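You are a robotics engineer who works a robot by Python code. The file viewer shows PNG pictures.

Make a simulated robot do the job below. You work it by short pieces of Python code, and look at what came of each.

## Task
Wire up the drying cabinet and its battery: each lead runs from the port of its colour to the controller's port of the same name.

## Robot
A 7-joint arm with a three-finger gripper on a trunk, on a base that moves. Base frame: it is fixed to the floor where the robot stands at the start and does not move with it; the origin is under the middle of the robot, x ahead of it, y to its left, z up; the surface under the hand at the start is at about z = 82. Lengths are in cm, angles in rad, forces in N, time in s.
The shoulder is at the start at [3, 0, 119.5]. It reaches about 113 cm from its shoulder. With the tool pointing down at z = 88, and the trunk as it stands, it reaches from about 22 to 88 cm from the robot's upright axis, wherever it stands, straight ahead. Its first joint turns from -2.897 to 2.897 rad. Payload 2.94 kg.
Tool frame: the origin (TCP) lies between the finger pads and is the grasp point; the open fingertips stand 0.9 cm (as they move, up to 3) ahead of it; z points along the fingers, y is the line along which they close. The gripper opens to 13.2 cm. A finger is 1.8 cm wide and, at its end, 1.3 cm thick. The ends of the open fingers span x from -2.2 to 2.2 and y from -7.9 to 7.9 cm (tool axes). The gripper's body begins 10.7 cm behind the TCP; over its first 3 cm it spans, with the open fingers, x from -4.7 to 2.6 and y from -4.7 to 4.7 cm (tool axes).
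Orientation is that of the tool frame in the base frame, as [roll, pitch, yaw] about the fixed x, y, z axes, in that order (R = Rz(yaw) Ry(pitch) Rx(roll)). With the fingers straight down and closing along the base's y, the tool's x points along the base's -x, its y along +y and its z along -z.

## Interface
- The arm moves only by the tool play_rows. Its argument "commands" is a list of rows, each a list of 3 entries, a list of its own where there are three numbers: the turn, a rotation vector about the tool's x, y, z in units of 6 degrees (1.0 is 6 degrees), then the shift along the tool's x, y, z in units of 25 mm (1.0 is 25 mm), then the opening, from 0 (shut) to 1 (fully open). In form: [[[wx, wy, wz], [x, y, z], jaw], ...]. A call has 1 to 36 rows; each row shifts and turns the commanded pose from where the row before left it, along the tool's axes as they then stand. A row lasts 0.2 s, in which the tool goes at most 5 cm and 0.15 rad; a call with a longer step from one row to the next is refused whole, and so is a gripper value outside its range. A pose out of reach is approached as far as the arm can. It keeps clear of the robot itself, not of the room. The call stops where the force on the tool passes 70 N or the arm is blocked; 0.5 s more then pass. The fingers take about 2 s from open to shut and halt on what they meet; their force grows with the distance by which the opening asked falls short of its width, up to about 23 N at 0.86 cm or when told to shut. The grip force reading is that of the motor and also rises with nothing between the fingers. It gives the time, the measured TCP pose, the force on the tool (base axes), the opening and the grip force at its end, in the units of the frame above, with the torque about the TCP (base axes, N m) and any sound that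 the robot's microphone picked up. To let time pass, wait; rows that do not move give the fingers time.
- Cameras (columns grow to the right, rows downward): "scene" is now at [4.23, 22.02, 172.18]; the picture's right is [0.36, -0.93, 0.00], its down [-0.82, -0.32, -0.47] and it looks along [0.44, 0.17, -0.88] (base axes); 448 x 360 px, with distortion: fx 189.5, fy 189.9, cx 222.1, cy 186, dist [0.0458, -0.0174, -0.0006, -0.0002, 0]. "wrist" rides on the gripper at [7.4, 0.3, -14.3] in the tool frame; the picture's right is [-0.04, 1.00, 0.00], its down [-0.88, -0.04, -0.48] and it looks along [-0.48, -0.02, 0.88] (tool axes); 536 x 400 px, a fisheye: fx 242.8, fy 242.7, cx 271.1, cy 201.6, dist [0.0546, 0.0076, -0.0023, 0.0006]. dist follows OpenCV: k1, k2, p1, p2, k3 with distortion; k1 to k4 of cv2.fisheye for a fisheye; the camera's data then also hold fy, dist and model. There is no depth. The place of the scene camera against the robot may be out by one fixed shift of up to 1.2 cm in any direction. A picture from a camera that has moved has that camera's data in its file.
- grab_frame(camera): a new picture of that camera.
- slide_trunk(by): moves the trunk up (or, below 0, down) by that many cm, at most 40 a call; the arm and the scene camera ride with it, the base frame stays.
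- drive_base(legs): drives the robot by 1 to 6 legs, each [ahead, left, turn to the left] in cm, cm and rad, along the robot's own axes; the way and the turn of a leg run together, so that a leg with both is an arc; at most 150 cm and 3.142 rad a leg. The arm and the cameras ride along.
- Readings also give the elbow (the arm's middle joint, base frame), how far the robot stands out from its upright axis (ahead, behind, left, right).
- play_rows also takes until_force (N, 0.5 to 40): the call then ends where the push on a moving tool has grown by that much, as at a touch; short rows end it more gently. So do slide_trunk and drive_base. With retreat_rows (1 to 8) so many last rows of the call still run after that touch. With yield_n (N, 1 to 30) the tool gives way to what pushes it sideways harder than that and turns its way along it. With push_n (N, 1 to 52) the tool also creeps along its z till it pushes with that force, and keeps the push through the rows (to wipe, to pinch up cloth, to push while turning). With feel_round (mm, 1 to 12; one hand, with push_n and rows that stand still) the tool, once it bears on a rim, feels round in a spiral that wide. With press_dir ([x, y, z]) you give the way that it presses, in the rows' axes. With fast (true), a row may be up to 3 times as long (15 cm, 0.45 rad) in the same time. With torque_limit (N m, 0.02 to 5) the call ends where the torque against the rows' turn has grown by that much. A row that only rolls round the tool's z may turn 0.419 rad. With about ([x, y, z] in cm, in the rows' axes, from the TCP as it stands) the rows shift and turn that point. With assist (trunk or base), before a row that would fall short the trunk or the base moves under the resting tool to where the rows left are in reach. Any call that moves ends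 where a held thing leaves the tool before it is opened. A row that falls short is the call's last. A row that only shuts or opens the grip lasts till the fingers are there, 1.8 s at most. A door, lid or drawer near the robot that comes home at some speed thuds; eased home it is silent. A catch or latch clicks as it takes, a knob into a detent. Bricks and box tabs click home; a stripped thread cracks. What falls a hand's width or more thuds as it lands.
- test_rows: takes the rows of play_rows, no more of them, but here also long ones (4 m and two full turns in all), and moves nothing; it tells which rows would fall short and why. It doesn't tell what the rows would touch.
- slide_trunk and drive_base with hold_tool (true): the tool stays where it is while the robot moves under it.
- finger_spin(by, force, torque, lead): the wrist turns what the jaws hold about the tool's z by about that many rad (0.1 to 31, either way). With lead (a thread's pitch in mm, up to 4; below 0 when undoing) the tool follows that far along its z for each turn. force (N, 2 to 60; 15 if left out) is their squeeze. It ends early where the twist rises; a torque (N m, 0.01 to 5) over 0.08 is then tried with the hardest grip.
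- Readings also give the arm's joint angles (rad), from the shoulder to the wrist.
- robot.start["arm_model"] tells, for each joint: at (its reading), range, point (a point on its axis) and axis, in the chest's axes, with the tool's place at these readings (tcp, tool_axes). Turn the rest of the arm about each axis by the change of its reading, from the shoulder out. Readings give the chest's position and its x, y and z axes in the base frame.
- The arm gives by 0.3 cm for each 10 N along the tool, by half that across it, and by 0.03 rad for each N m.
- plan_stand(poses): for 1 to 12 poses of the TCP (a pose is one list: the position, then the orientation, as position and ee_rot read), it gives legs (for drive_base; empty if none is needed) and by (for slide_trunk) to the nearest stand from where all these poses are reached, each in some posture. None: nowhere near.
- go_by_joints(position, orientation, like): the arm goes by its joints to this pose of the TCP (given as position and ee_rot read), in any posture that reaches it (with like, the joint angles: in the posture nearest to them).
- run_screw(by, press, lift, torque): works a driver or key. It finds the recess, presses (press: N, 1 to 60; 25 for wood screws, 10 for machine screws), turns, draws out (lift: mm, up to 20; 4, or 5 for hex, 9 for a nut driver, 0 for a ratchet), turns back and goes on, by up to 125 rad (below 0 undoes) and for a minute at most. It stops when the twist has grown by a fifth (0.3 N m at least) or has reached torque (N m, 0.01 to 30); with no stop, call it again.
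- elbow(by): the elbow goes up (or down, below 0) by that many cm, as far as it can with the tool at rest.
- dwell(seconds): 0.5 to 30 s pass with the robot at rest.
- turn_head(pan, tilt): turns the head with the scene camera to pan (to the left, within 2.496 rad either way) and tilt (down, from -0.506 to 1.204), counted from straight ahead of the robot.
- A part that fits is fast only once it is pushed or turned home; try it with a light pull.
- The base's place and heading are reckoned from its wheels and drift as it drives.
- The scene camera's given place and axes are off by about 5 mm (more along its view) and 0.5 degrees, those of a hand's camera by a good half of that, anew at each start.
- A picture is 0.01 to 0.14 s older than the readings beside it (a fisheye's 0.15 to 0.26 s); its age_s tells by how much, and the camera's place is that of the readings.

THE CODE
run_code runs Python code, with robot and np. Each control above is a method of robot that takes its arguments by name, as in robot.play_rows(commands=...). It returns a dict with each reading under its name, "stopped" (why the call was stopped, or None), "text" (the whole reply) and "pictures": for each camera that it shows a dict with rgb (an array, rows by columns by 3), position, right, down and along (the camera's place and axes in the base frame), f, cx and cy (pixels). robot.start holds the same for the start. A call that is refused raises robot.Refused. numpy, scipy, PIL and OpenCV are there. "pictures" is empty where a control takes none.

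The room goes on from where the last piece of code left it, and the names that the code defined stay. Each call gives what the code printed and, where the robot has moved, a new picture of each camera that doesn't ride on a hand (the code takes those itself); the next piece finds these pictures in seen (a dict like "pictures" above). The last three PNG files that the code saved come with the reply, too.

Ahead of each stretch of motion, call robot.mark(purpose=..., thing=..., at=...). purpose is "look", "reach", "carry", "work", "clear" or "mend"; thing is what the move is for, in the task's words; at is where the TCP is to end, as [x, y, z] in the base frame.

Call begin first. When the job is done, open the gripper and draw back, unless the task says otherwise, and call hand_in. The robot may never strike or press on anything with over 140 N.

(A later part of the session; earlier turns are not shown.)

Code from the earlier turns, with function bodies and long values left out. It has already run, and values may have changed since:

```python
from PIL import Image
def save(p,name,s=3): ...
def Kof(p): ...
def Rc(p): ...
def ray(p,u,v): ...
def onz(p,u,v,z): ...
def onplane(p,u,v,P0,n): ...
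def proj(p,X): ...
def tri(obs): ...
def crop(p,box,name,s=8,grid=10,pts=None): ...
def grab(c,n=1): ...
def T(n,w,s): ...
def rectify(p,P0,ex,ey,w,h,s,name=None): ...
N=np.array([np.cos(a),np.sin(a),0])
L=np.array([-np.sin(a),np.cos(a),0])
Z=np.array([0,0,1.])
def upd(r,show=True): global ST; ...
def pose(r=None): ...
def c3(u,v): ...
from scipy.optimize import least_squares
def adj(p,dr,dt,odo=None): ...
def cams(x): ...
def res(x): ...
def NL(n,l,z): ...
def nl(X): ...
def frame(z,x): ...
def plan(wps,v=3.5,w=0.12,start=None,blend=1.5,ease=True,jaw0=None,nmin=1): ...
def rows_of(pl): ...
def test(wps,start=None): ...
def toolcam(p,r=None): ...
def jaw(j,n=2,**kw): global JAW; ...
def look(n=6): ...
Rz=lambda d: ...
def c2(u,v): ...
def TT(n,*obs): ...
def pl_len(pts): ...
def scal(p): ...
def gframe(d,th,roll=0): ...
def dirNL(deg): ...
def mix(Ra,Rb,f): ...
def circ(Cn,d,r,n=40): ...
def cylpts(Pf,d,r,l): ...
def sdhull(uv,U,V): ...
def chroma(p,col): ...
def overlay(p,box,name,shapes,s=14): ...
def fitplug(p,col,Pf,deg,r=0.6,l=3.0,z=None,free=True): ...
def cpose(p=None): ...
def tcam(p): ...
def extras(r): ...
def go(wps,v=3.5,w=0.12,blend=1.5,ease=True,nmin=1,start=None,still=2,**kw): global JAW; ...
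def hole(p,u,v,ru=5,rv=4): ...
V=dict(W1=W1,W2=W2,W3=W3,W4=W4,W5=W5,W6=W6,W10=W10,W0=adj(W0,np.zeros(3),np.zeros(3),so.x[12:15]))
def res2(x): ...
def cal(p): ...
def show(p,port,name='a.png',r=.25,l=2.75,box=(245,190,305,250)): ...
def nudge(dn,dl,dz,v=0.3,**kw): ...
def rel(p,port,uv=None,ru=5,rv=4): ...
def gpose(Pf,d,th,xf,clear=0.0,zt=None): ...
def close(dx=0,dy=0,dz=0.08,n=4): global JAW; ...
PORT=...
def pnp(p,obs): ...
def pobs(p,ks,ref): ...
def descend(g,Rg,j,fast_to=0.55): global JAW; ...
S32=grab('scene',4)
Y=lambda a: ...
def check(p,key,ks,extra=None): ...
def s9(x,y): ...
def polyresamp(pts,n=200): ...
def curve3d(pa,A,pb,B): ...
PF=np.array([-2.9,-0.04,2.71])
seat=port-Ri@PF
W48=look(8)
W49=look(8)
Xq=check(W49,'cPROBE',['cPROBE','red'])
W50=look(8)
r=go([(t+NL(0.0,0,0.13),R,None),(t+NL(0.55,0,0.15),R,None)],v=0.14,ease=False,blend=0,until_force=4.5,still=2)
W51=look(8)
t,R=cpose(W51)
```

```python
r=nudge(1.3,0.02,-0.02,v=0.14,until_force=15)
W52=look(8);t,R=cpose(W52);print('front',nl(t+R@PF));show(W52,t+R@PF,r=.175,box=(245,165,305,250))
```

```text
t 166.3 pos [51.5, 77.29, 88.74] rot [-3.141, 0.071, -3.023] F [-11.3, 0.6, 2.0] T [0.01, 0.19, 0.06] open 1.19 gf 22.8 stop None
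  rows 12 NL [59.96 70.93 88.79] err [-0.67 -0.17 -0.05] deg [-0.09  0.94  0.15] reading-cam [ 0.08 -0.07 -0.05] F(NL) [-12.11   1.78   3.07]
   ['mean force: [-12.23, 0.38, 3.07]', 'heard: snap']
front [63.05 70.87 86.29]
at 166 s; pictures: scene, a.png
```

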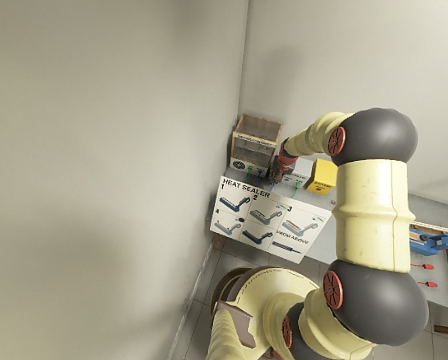

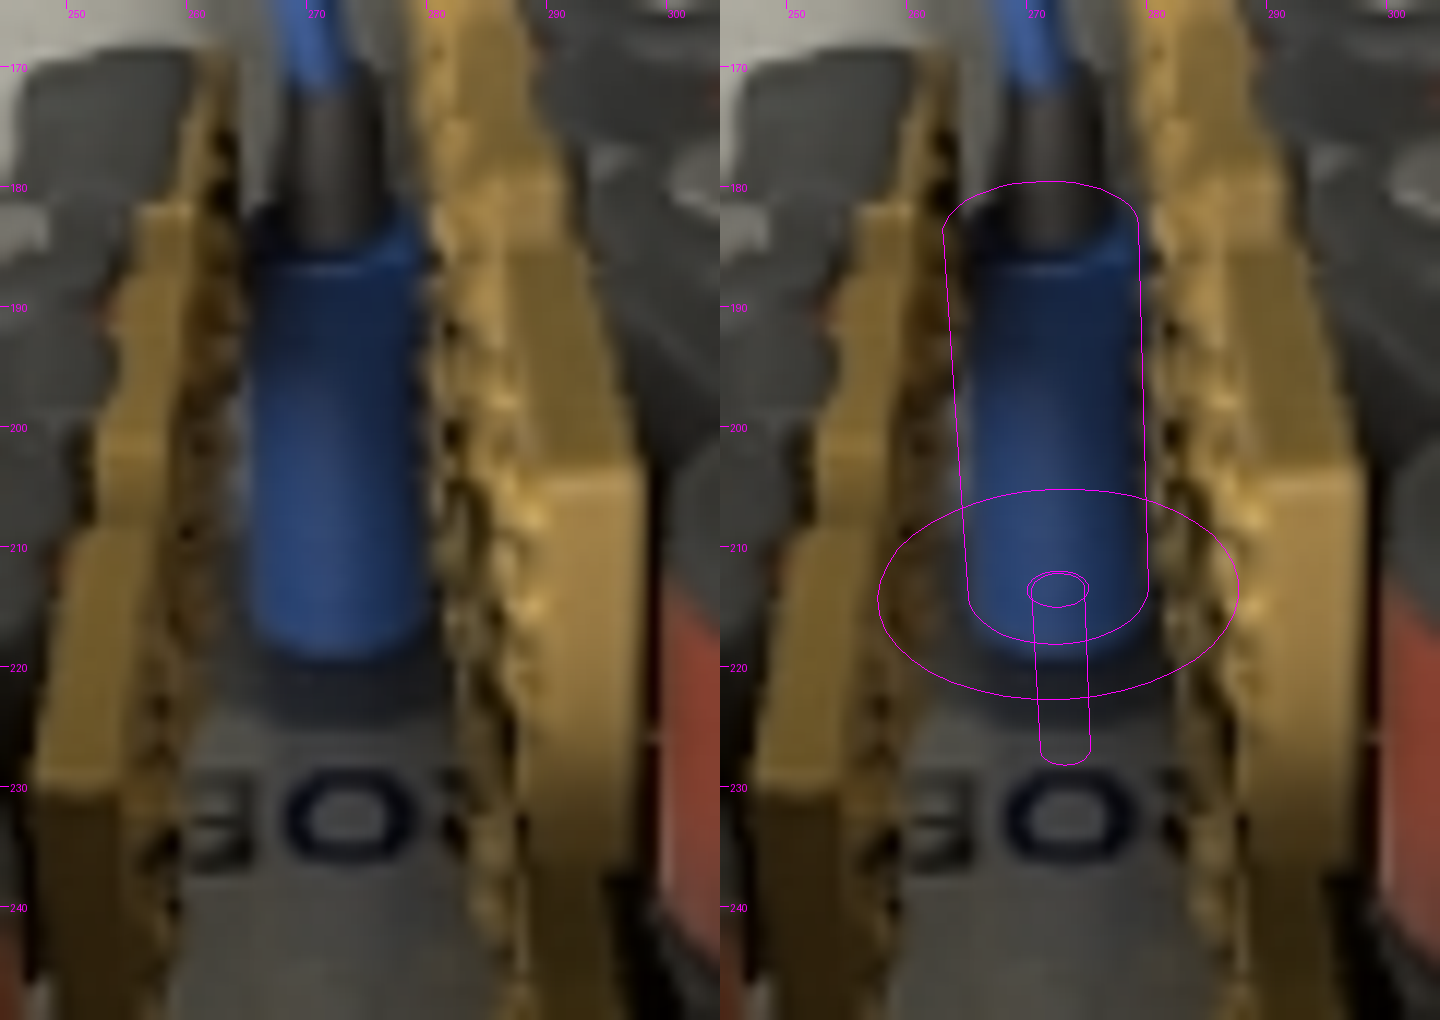

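```python
r=nudge(-0.78,0.02,-0.03,v=0.2,still=3)
W53=look(6);t,R=cpose(W53);show(W53,t+R@PF,r=.175,box=(245,165,305,250))
g,Rg=gpose(NL(44.0,-2.2,82.5),dirNL(-78),3,2.5)
wp=[(t+NL(-1.0,0,3),None,None),(NL(57.5,69,97),None,None),(NL(56,48,99),mix(R,Rg,.7),None),(NL(44,34,99),Rg,None),(NL(42.5,6,94.5),Rg,None),(g+NL(-0.3,0,4),Rg,0.24)]
test(wp+[(g,Rg,None)])
_=rectify(scal(S32),NL(58,26,82.5),-L,-N,36,30,24,'b.png')
```

```text
t 167.8 pos [51.37, 77.51, 88.85] rot [3.14, 0.086, -3.028] F [7.8, -0.9, -3.4] T [0.01, -0.07, -0.02] open 1.19 gf 22.7 stop None
  rows 7 NL [59.94 70.92 88.82] err [ 0.76 -0.03  0.07] deg [ 0.03 -0.99 -0.32] reading-cam [-0.    0.18  0.03] F(NL) [ 6.86 -0.99 -2.76]
   ['mean force: [6.93, -0.19, -2.76]']
every row is in reach
at 168 s; pictures: scene, a.png, b.png
```

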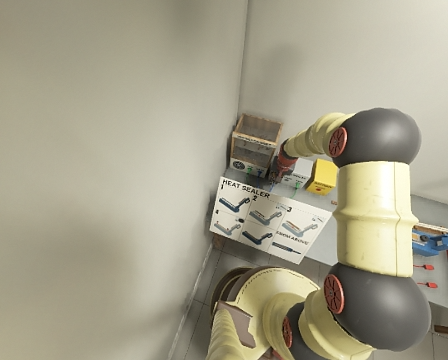

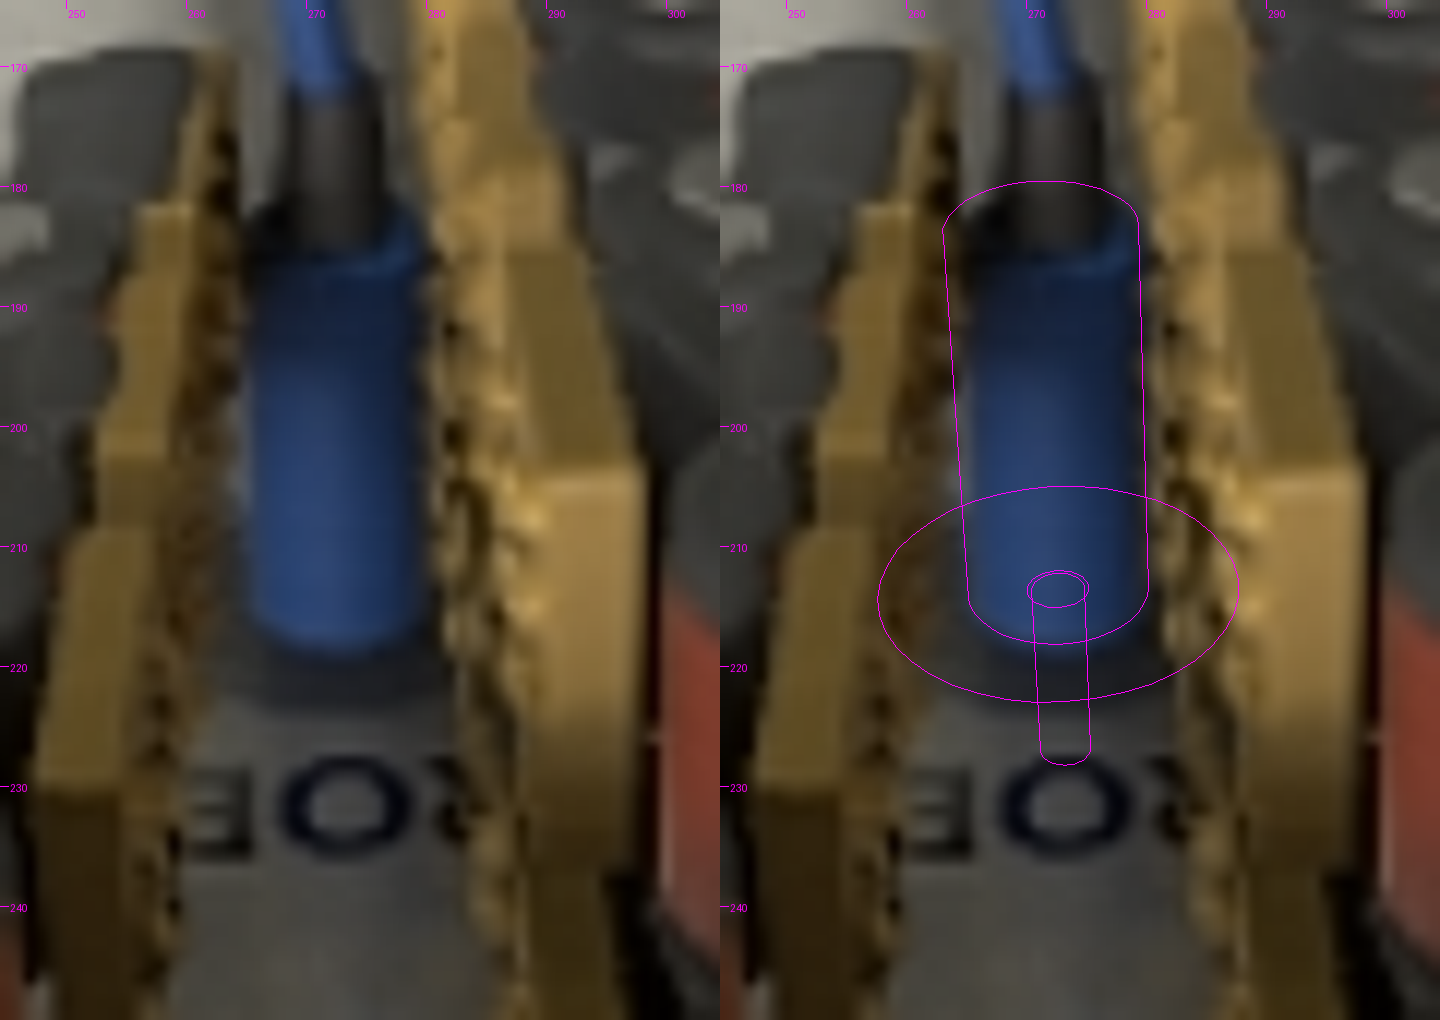

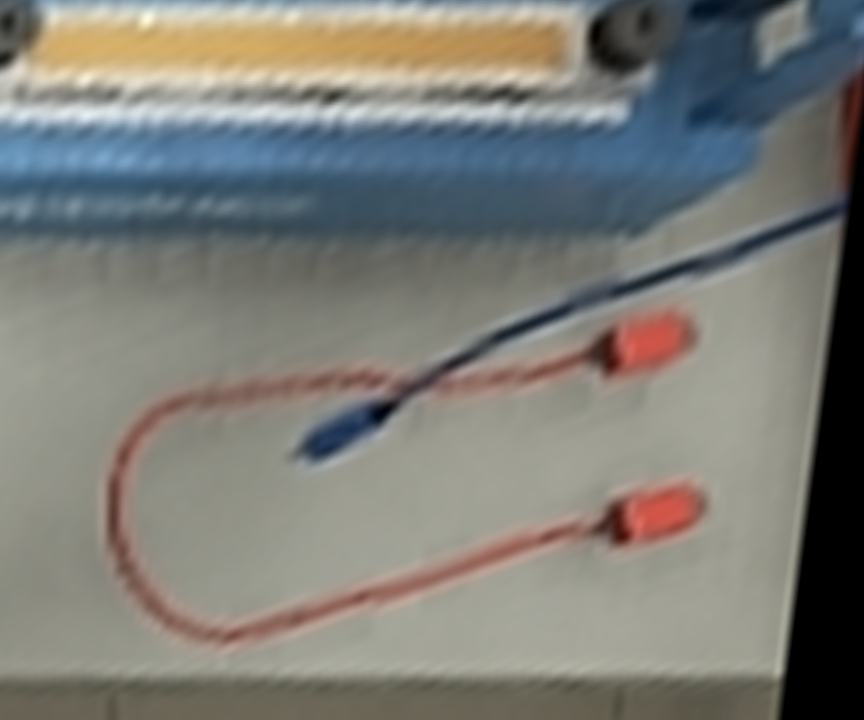

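```python
robot.mark(purpose='clear',thing='blue plug in the controller PROBE port',at=wp[0][0].tolist())
r=upd(robot.play_rows(commands=[[[0,0,0],(R.T@NL(0.25,0,-0.03)/2.5).tolist(),0.18],[[0,0,0],[0,0,0],0.18]]));JAW=0.18
if r['opening']<2.1: r=jaw(0.18,3)
robot.mark(purpose='reach',thing='red lead, first plug',at=g.tolist())
r=go(wp,v=3.5,blend=0.9,still=4)
W54=look(8);save(W54,'w.png',3)
```

```text
t 168.9 pos [51.19, 77.43, 88.78] rot [3.141, 0.086, -3.028] F [-0.2, 0.2, 0.5] T [-0.01, -0.01, 0.05] open 2.35 gf 0.0 stop None
t 176.3 pos [42.91, 5.21, 89.02] rot [3.139, 0.053, 1.898] F [0.2, -0.3, 0.6] T [-0.02, -0.03, -0.01] open 3.16 gf 0.0 stop None
  rows 33 NL [43.23  0.29 88.77] err [ 0.08 -0.08 -0.22] deg [-0.01 -0.18  0.28] reading-cam [-0.01 -0.05  0.25] F(NL) [-0.   -0.09 -0.06]
   ['mean force: [0.01, -0.09, -0.06]']
at 176 s; pictures: scene, w.png
```

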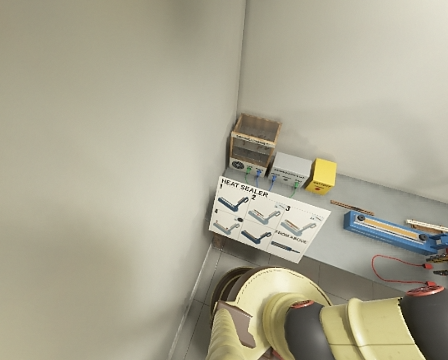

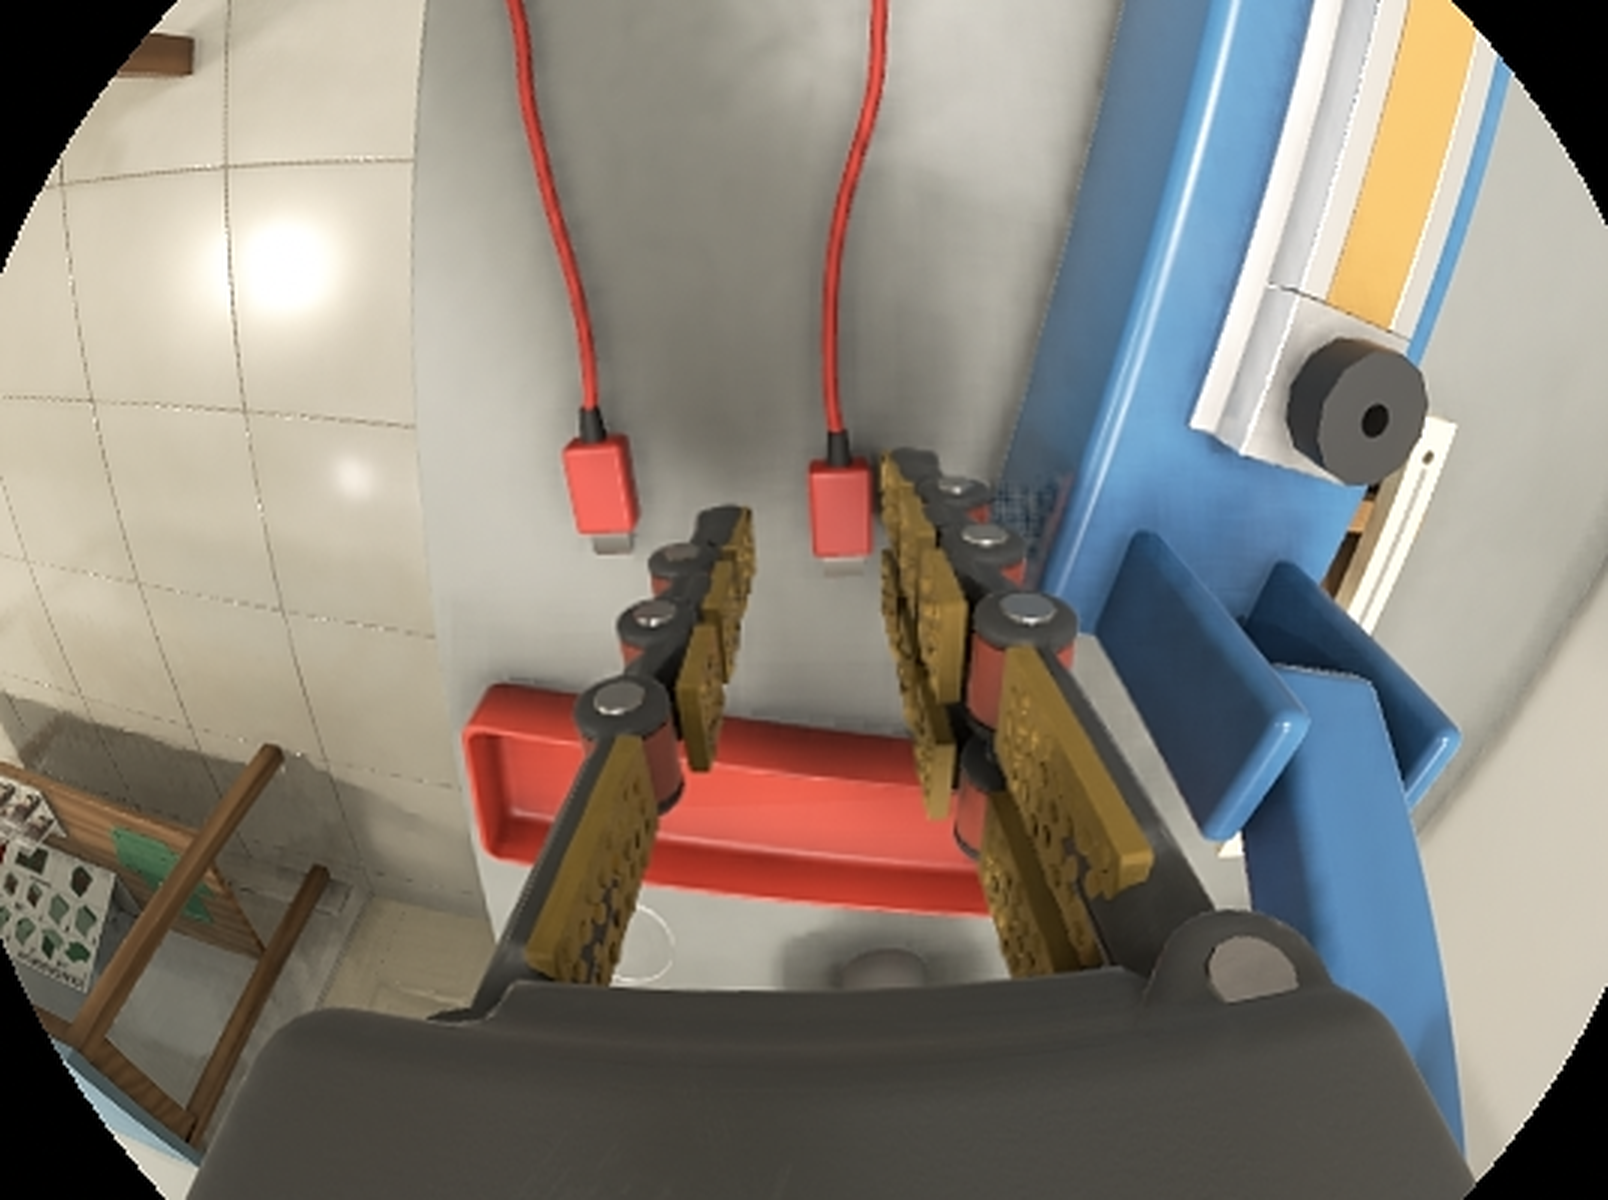

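```python
def boxpts(Pf,d,w,h,l,up=Z):
    d=np.array(d,float);s=np.cross(up,d);s/=np.linalg.norm(s);u=np.cross(d,s)
    return np.array([Pf-d*l*a+s*w*b+u*h*c_ for a in(0,1) for b in(-.5,.5) for c_ in(-.5,.5)])
def fitbox(p,Pf,deg,zt,h,w=1.8,l=2.7):
    uv=proj(p,boxpts(Pf,dirNL(deg),w,h,l));lo=np.floor(uv.min(0)-7).astype(int);hi=np.ceil(uv.max(0)+7).astype(int)
    U,V_=np.meshgrid(np.arange(lo[0],hi[0]),np.arange(lo[1],hi[1]));im=p['rgb'].astype(float)[V_,U]
    c_=(im[...,0]-im[...,1]-0.5*(im[...,1]-im[...,2]))/(im.sum(-1)+120)
    m=np.clip((c_-np.percentile(c_,30))/(np.percentile(c_,80)-np.percentile(c_,30)),0,1)
    def f(x):
        sd=sdhull(proj(p,boxpts(NL(x[0],x[1],zt+h/2),dirNL(x[2]),x[3],h,x[4])),U,V_)
        return (1/(1+np.exp(np.clip(sd/0.45,-30,30)))-m).ravel()
    s=least_squares(f,[*nl(Pf)[:2],deg,w,l],x_scale=[.1,.1,2,.05,.1],loss='soft_l1',f_scale=0.3)
    print('box fit h',h,s.x,'rms',s.fun.std().round(4));return NL(s.x[0],s.x[1],zt+h/2),s.x[2],s.x[3],s.x[4]
c=cal(W54);ZT=81.85
for h in (0.8,1.2,1.0):
    A2=fitbox(c,onz(c,280.7,182,ZT+.5),-78,ZT,h);A1=fitbox(c,onz(c,203,175,ZT+.5),-78,ZT,h)
overlay(c,(178,128,300,200),'a.png',[boxpts(A[0],dirNL(A[1]),A[2],1.0,A[3]) for A in (A1,A2)],13);crop(W54,(178,128,300,200),'b.png',13)
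TT('bracket',(c,*c3(1290,718)),(cal(V['W0']),176,167.5))
```

```text
box fit h 0.8 [ 44.44  -1.88 -77.44   1.87   2.74] rms 0.0722
box fit h 0.8 [ 37.21  -2.28 -77.81   1.75   2.75] rms 0.0499
box fit h 1.2 [ 44.38  -1.68 -77.57   1.84   2.54] rms 0.0759
box fit h 1.2 [ 37.26  -2.09 -77.12   1.62   2.6 ] rms 0.0486
box fit h 1.0 [ 44.41  -1.78 -77.44   1.85   2.64] rms 0.0712
box fit h 1.0 [ 37.23  -2.18 -77.46   1.69   2.67] rms 0.0457
bracket [49.91  2.81 94.98] [-1.3  2.8  0.8 -0.1]
at 176 s; pictures: a.png, b.png
```

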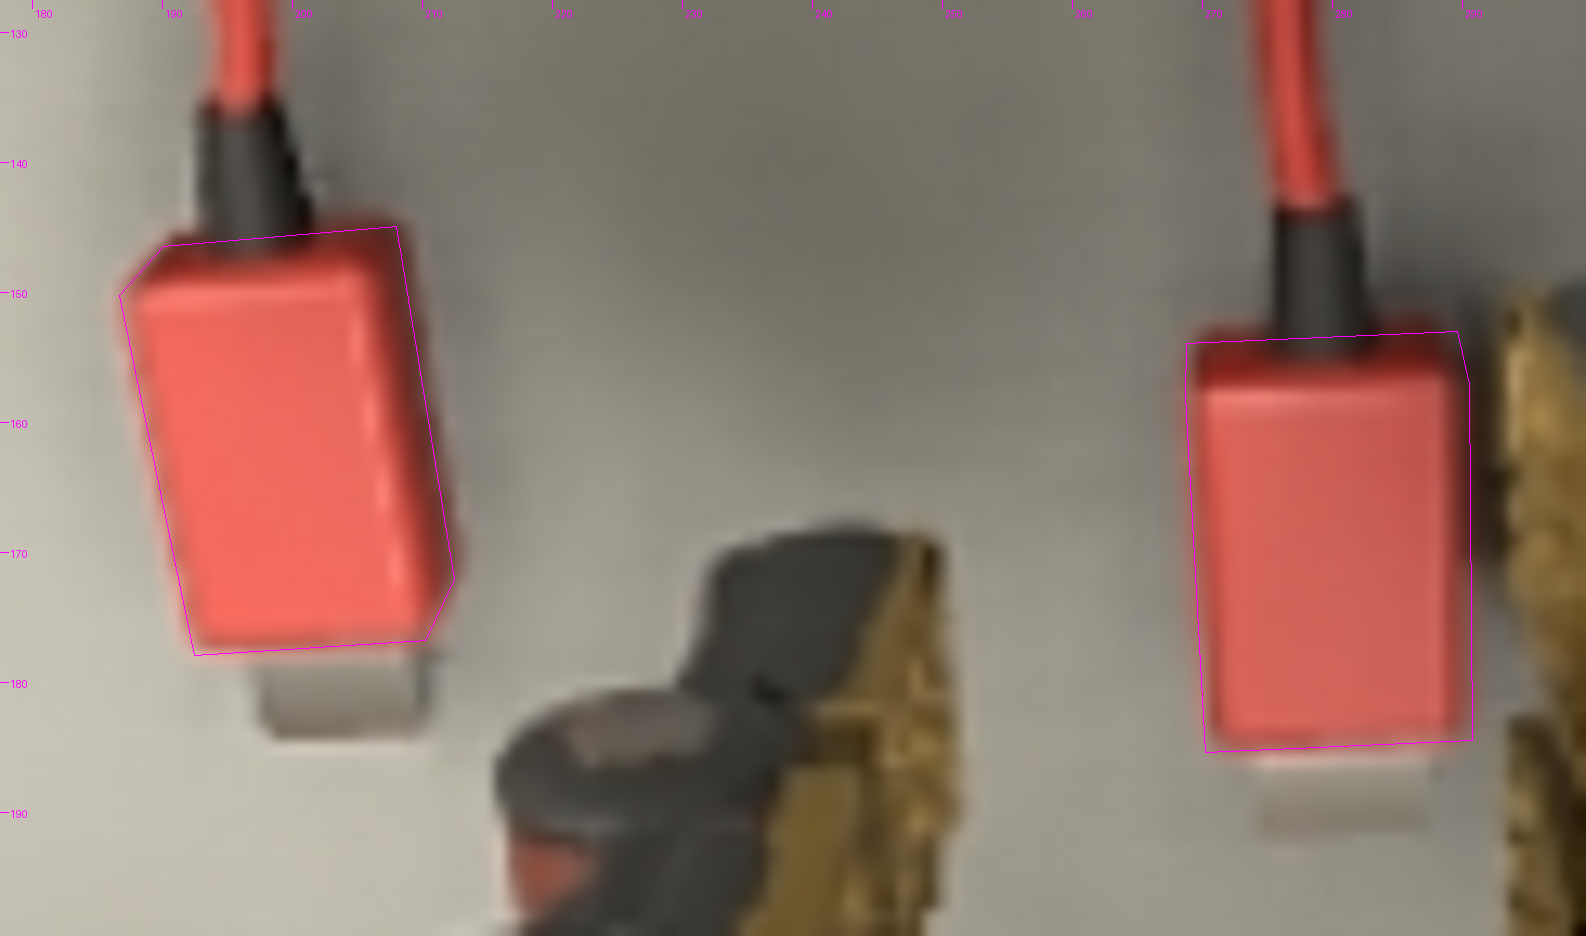

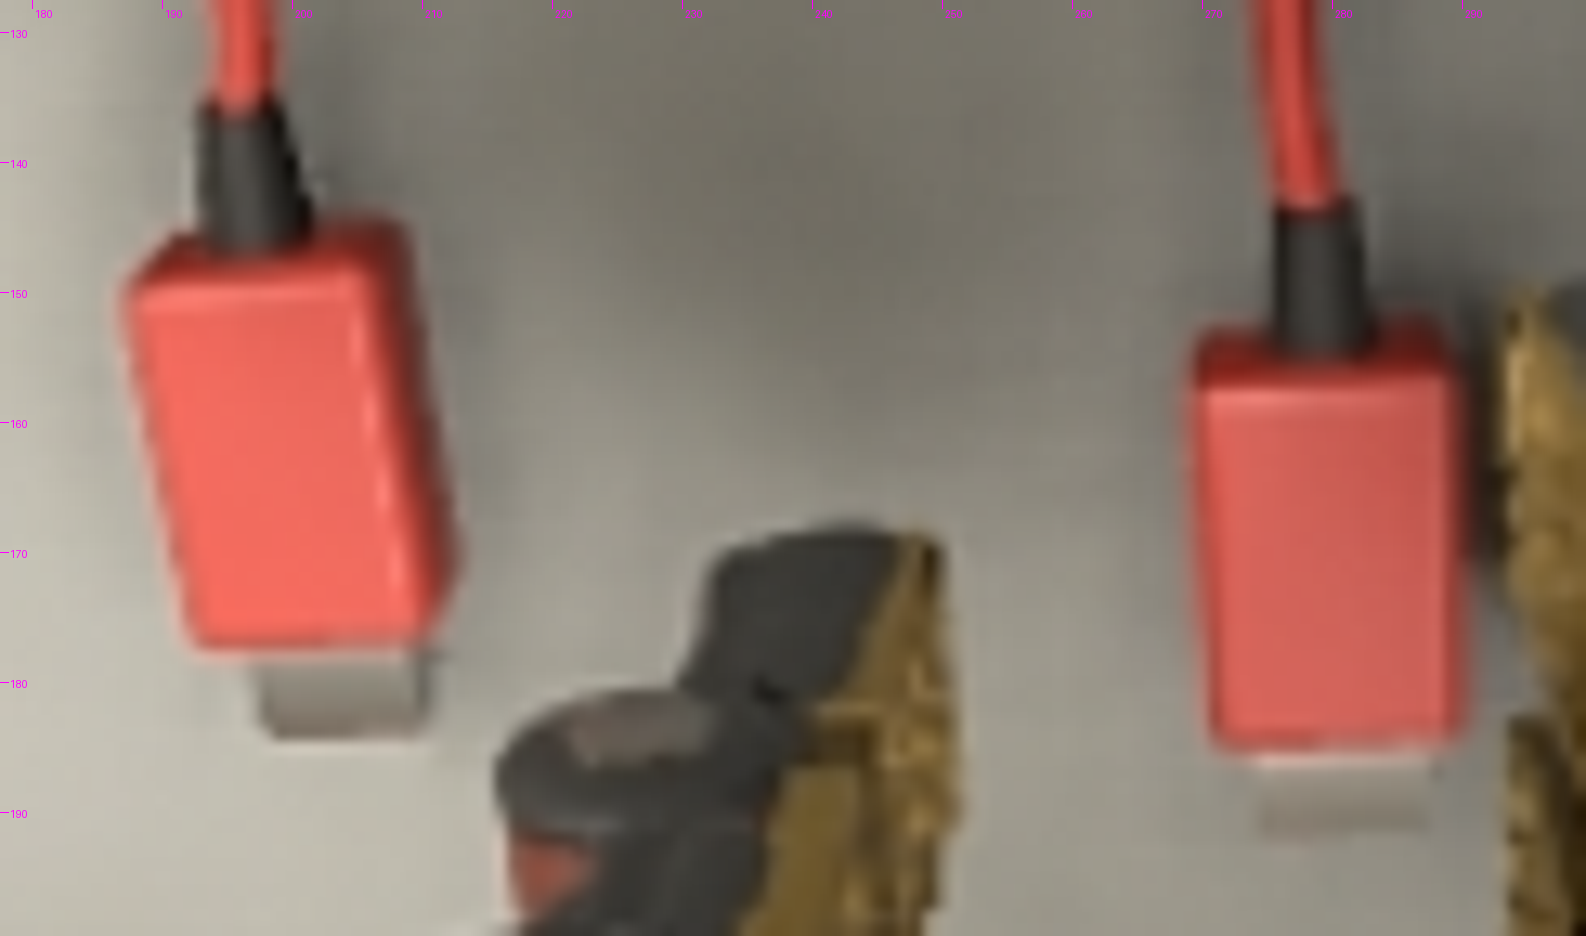

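```python
A2=fitbox(c,A2[0],-77.5,ZT,1.2)
g,Rg=gpose(A2[0],dirNL(-77.5),3,2.5)
st=cpose()
p1=plan([(g+Z*2.2,Rg,0.2),(g+Z*0.6,Rg,0.2)],v=0.5,w=0.04,start=st,blend=0.7,ease=False)
p2=plan([(g+Z*0.45,Rg,0.17),(g-Z*0.6,Rg,0.17)],v=0.15,start=p1[1][-1][:2],blend=0,ease=False,jaw0=0.2)
r=upd(robot.play_rows(commands=rows_of(p1)+rows_of(p2),until_force=2.5));JAW=0.17;extras(r)
W55=look(8);c=cal(W55);t,R=cpose(W55)
zt=(t+R@[2.2,0,2.94])[2];print('table',zt)
A=fitbox(c,A2[0],-77.5,zt,1.2);print(R.T@(A[0]-t),R.T@dirNL(A[1]))
overlay(c,(235,145,310,230),'a.png',[boxpts(A[0],dirNL(A[1]),1.7,1.2,2.6)],12)
```

```text
box fit h 1.2 [ 44.38  -1.68 -77.57   1.84   2.54] rms 0.0767
t 179.3 pos [43.24, 6.03, 85.06] rot [-3.136, 0.046, 1.902] F [-0.7, -1.2, 0.0] T [0.04, 0.0, 0.04] open 2.2 gf 0.0 stop stopped in row 13: the force on the tool changed by as much as was asked; the commanded pose now lies on the row's line, as far along as the tool got
table 81.99439144558346
box fit h 1.2 [ 44.45  -1.68 -77.32   1.79   2.43] rms 0.1155
[-2.57  0.14  2.57] [-1.    0.01  0.05]
at 179 s; pictures: scene, a.png
```

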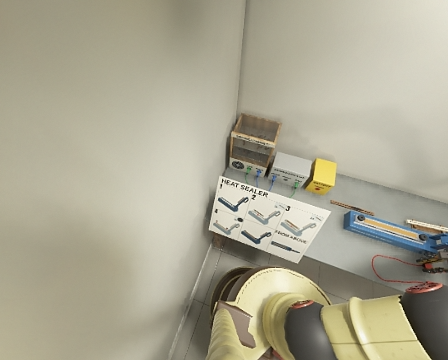

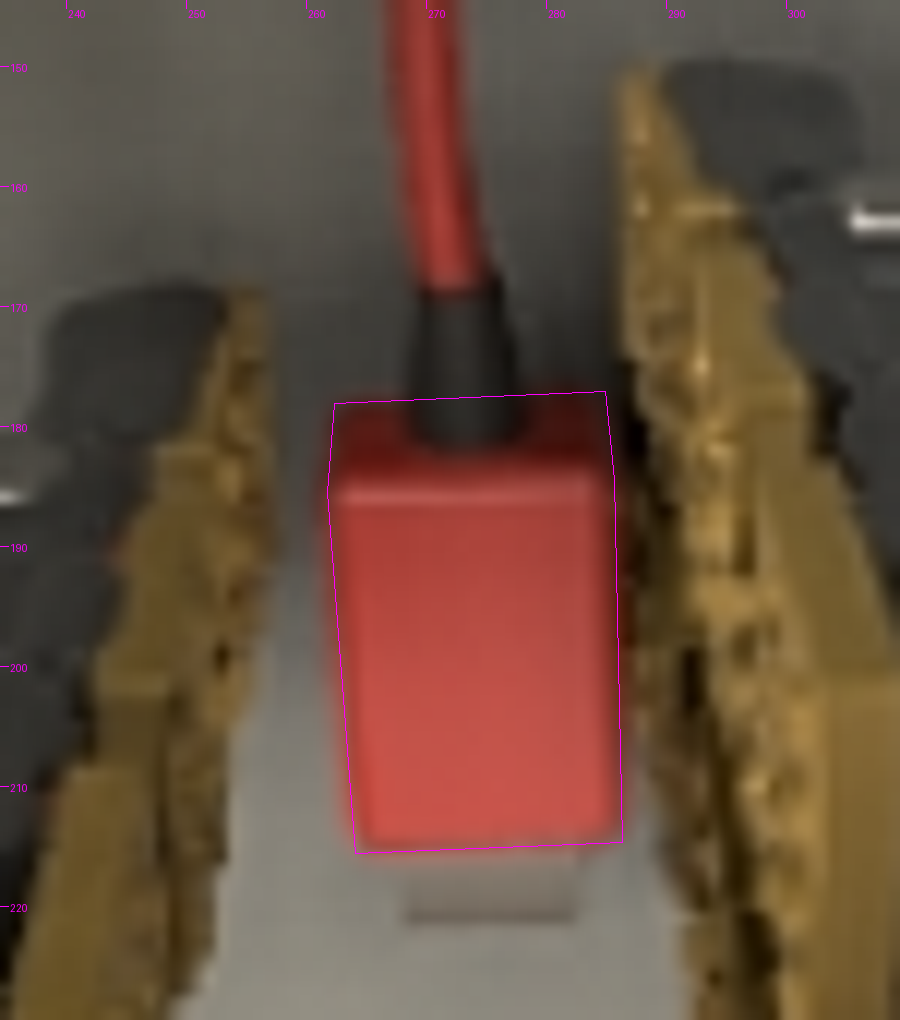

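```python
r=close(0,0.13,0.07)
W56=look(8);c=cal(W56);t,R=cpose(W56)
zt=(t+R@[2.2,0,2.91])[2];print('table',zt)
A=fitbox(c,A[0],-77.5,zt,1.2);PF=R.T@(A[0]-t);PD=R.T@dirNL(A[1]);PU=R.T@Z;print(PF,PD,np.round(PU,4).tolist())
PD=np.array([-np.cos(np.radians(2.8)),0,np.sin(np.radians(2.8))]);PU=np.array([-PD[2],0,PD[0]]);PIN=0.85
def showr(p,port,name='a.png',box=(240,165,305,255)):
    t,R=cpose(p);w=lambda X:t+X@R.T
    sh=[w(boxpts(PF,PD,1.7,1.2,2.6,PU)),w(boxpts(PF+PD*PIN,PD,1.15,.42,PIN,PU))]
    if port is not None: sh+=[circ(port,N,1.2),boxpts(port,N,1.25,.5,0.001)]
    overlay(cal(p),box,'o.png',sh,11)
    crop(p,box,name,11);Image.fromarray(np.hstack([np.array(Image.open(name)),np.array(Image.open('o.png'))])).save(name)
    import os;os.remove('o.png')
showr(W56,None)
```

```text
t 180.4 pos [43.61, 6.15, 85.03] rot [-3.136, 0.047, 1.901] F [0.2, 0.9, 1.7] T [-0.01, -0.03, 0.01] open 1.81 gf 22.9 stop None
   ['mean force: [0.1, -0.04, 1.81]']
table 81.86864637108415
box fit h 1.2 [ 44.52  -1.71 -77.06   1.78   2.34] rms 0.1032
[-2.65  0.01  2.53] [-1.    0.01  0.05] [-0.0456, -0.0065, -0.9989]
at 180 s; pictures: scene, a.png
```

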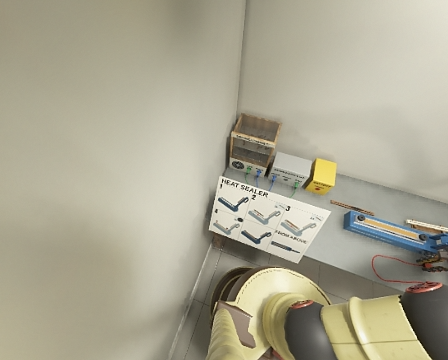

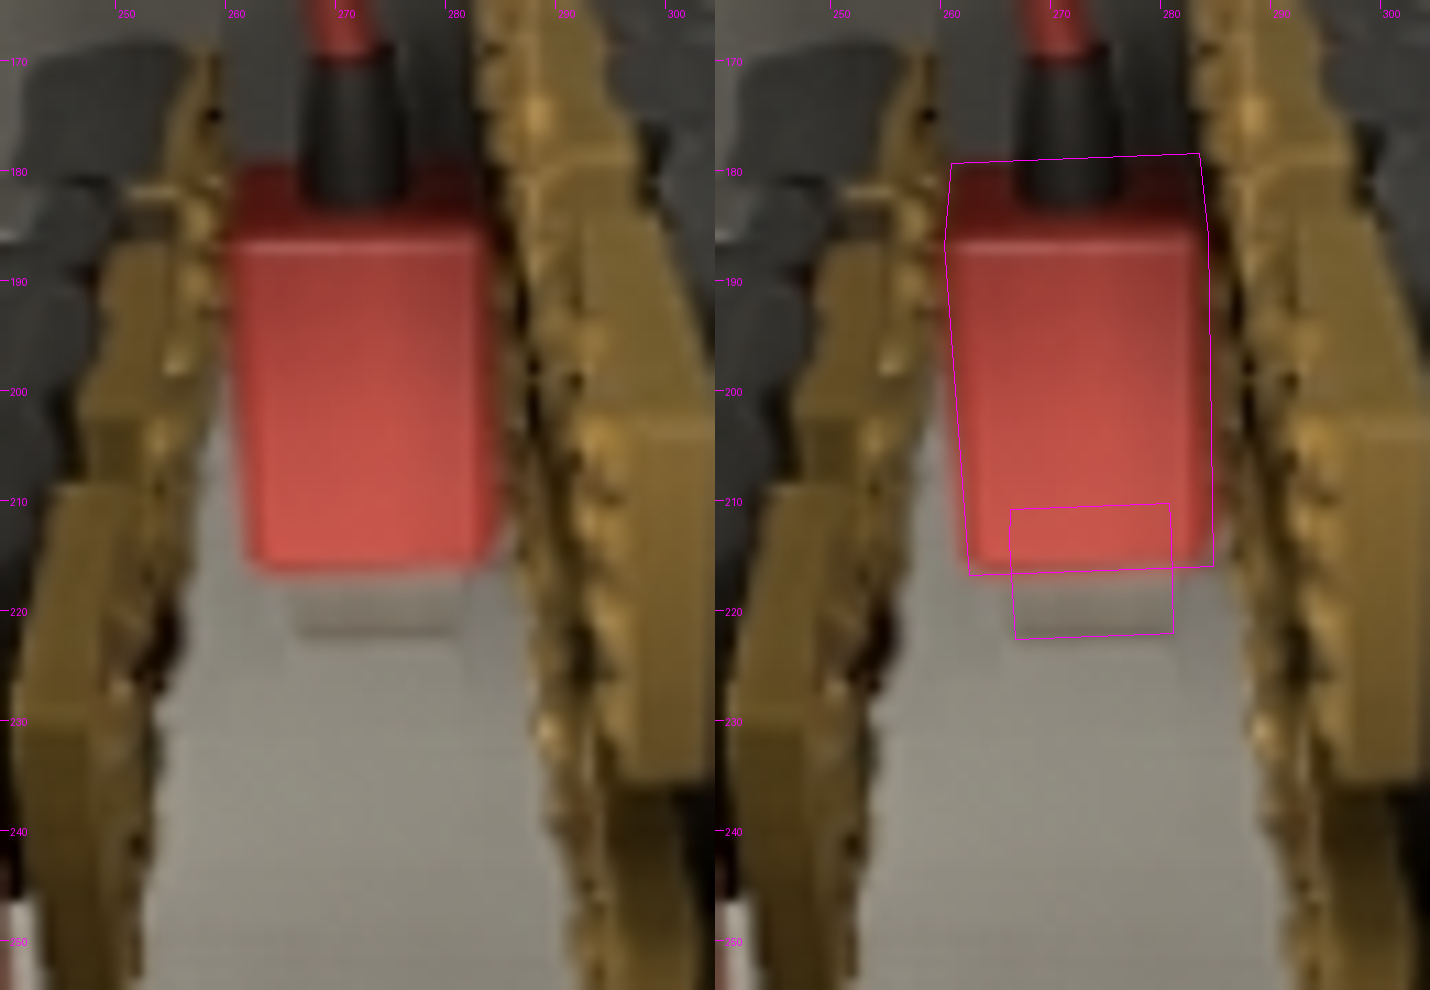

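```python
Ri=gframe(N,2.8);port=PORT['cPOWER']+NL(0.04,0,-0.02)
seat=port-Ri@PF;pre=seat-N*(PIN+1.1)
robot.mark(purpose='carry',thing='red lead, to the controller POWER port',at=seat.tolist())
Y=lambda a:gframe(dirNL(a),2.8)
wp=[(t+NL(-1.2,1,4),R,None),(NL(42,14,98),Y(-62),None),(NL(44,30,98),Y(-42),None),(NL(52,43,96),Y(-22),None),(NL(56,55,95),Y(-6),None),(NL(56.8,64.6,90.5),Ri,None),(pre,Ri,None)]
test(wp)
r=go(wp,v=3.0,blend=1.1,still=0)
r=upd(robot.dwell(seconds=0.8))
W57=look(8);save(W57,'w.png',2);Xq=check(W57,'cPOWER',['cPOWER','red']);showr(W57,Xq)
```

```text
every row is in reach
t 187.2 pos [50.83, 71.39, 88.78] rot [-3.134, 0.054, -3.027] F [0.0, 0.2, 0.0] T [0.0, -0.01, -0.02] open 1.81 gf 22.6 stop None
  rows 28 NL [58.72 65.06 88.69] err [ 0.19 -0.02 -0.12] deg [-0.39 -0.32  0.02] reading-cam [-0.02  0.01  0.09] F(NL) [0.02 0.2  0.  ]
t 188.1 pos [50.81, 71.34, 88.79] rot [-3.134, 0.054, -3.027] F [-0.7, -0.4, 0.0] T [-0.03, -0.04, -0.03] open 1.81 gf 22.7 stop None
pnp res [ 0.   0.1 -0.  -0.1]
port [63.17 65.12 86.3 ] port-tip [ 0.81  0.07 -0.  ] port-front [1.66 0.07 0.  ]
at 188 s; pictures: scene, w.png, a.png
```

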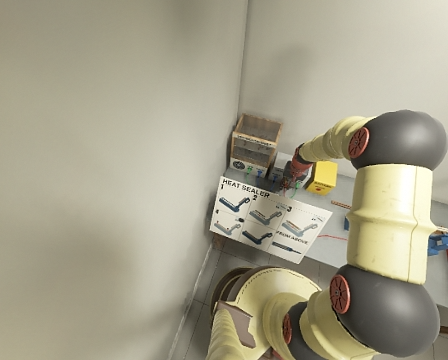

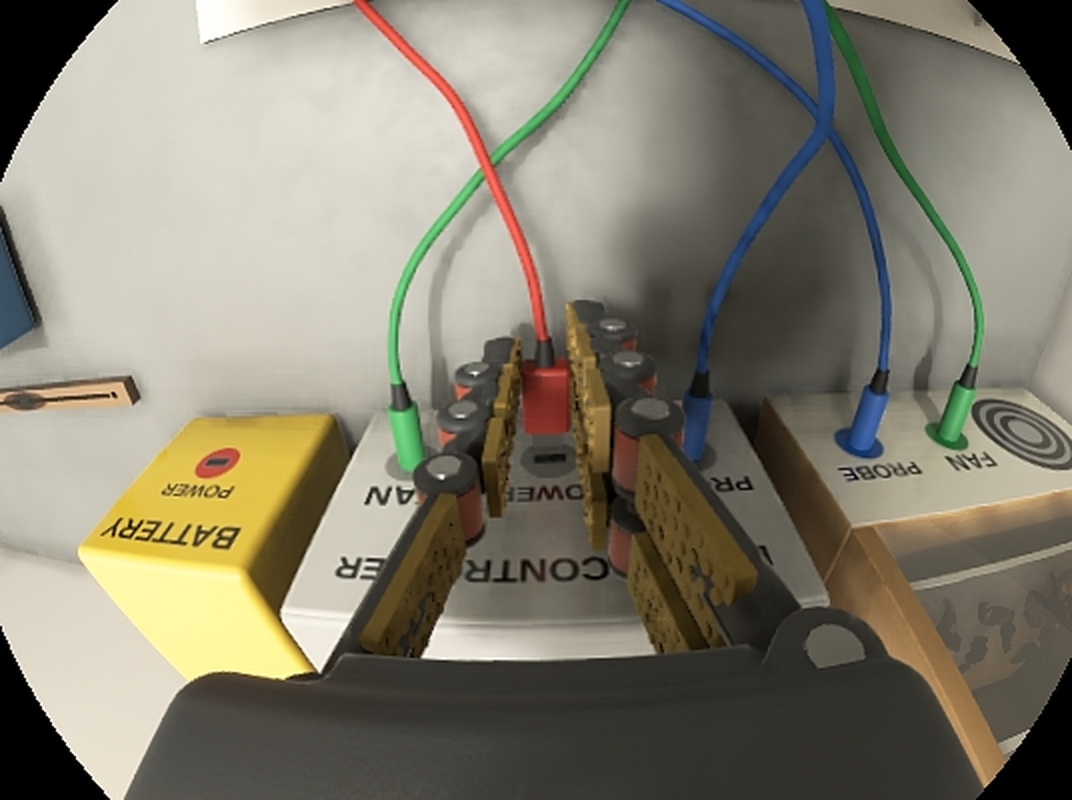

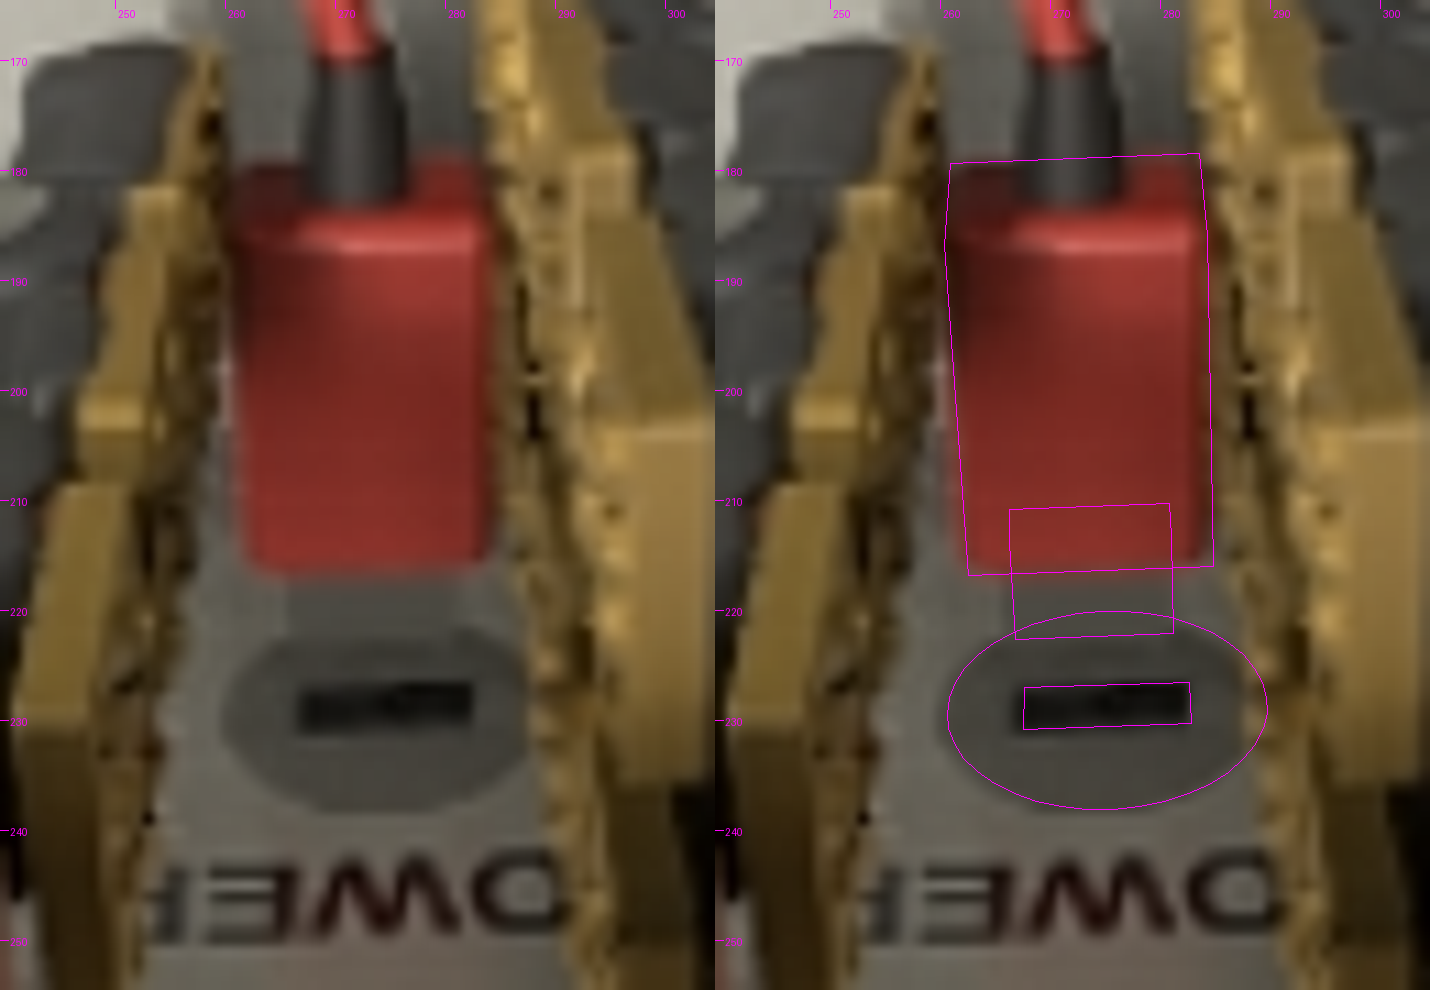

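```python
robot.mark(purpose='work',thing='red plug into the controller POWER port',at=seat.tolist())
t,R=cpose()
r=go([(t+NL(0.4,0.03,0.04),R,None),(t+NL(1.25,0.03,0.04),R,None)],v=0.14,ease=False,blend=0,until_force=4.5)
W58=look(8);t,R=cpose(W58);print('tip',nl(t+R@(PF+PD*PIN)));showr(W58,Xq)
```

```text
t 190.0 pos [51.44, 71.53, 88.83] rot [-3.136, 0.056, -3.027] F [-0.9, -0.6, 1.5] T [-0.01, -0.08, 0.03] open 1.81 gf 23.2 stop stopped in row 7: the force on the tool changed by as much as was asked; the commanded pose now lies on the row's line, as far along as the tool got
  rows 11 NL [59.49 65.02 88.83] err [-0.48 -0.07  0.11] deg [ 0.14 -0.19  0.04] reading-cam [-0.17  0.12 -0.  ] F(NL) [-0.96 -0.49  1.5 ]
tip [63.14 65.03 86.46]
at 190 s; pictures: scene, a.png
```

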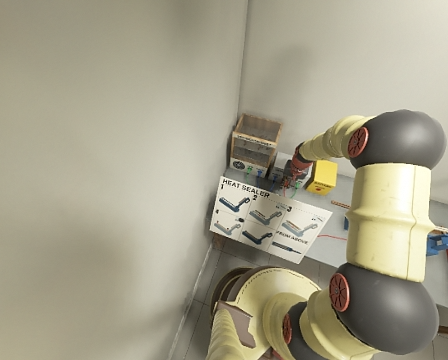

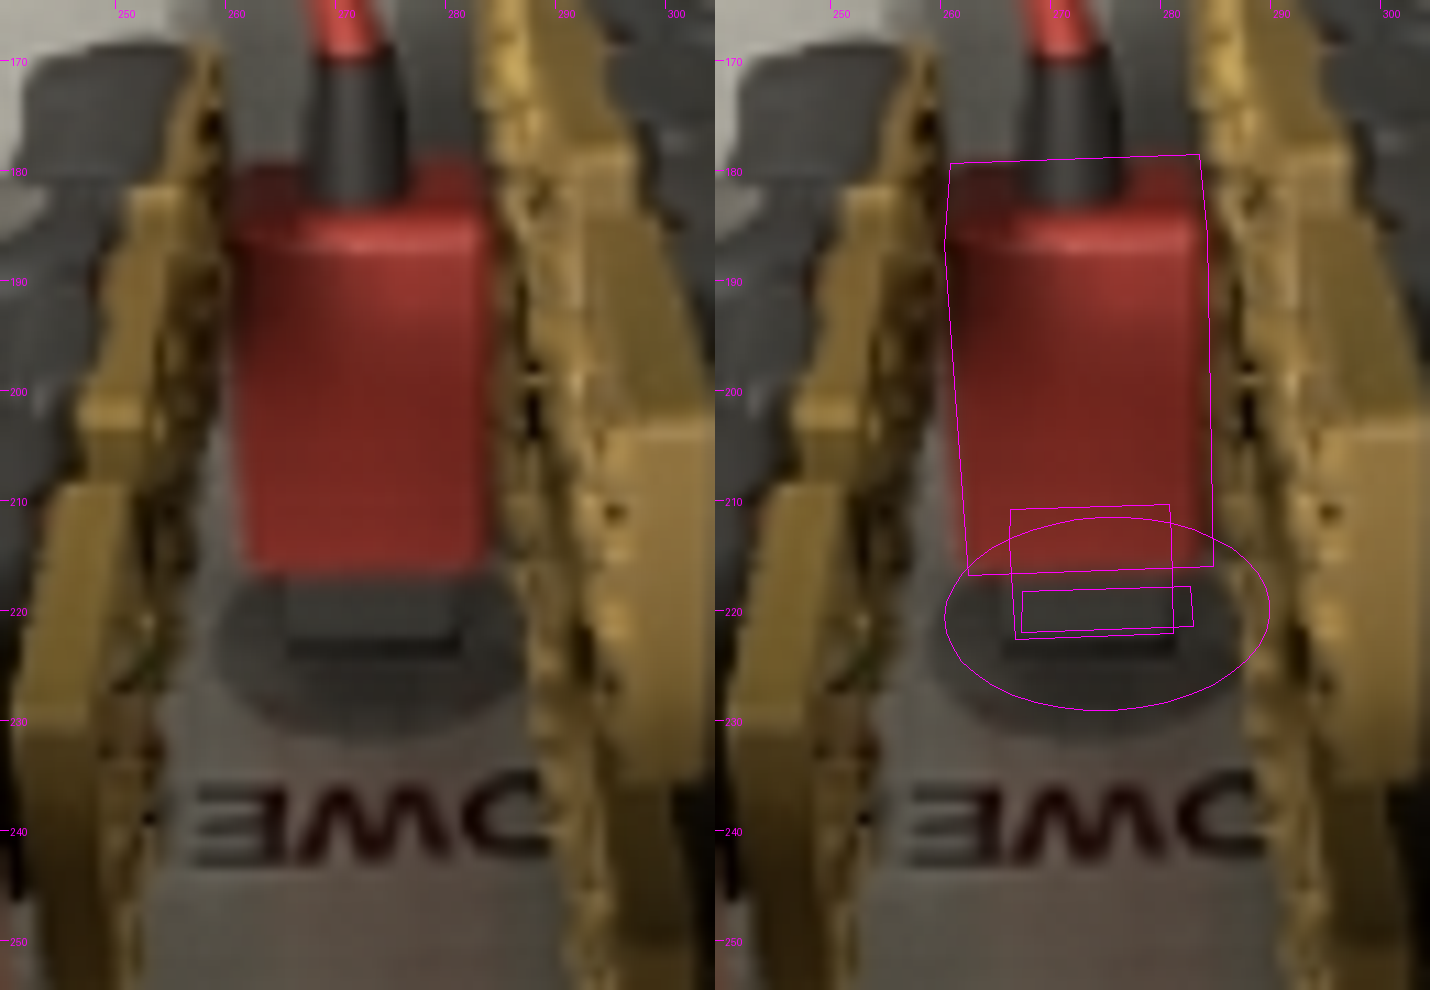

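```python
t,R=cpose()
r=go([(t+NL(-0.03,0,0.18),R,None),(t+NL(0.45,0,0.19),R,None)],v=0.1,ease=False,blend=0,until_force=5,still=2)
W59=look(8);t,R=cpose(W59);print('tip',nl(t+R@(PF+PD*PIN)));showr(W59,None)
```

```text
t 191.9 pos [51.7, 71.58, 89.02] rot [-3.135, 0.05, -3.024] F [-4.1, -0.8, -0.7] T [-0.02, 0.13, 0.0] open 1.81 gf 22.8 stop None
  rows 9 NL [59.56 65.02 88.95] err [-0.38 -0.   -0.08] deg [-0.08  0.53 -0.08] reading-cam [0.02 0.14 0.07] F(NL) [-4.4   0.04 -0.39]
   ['mean force: [-4.38, -0.47, -0.39]']
tip [63.18 65.01 86.54]
at 192 s; pictures: scene, a.png
```

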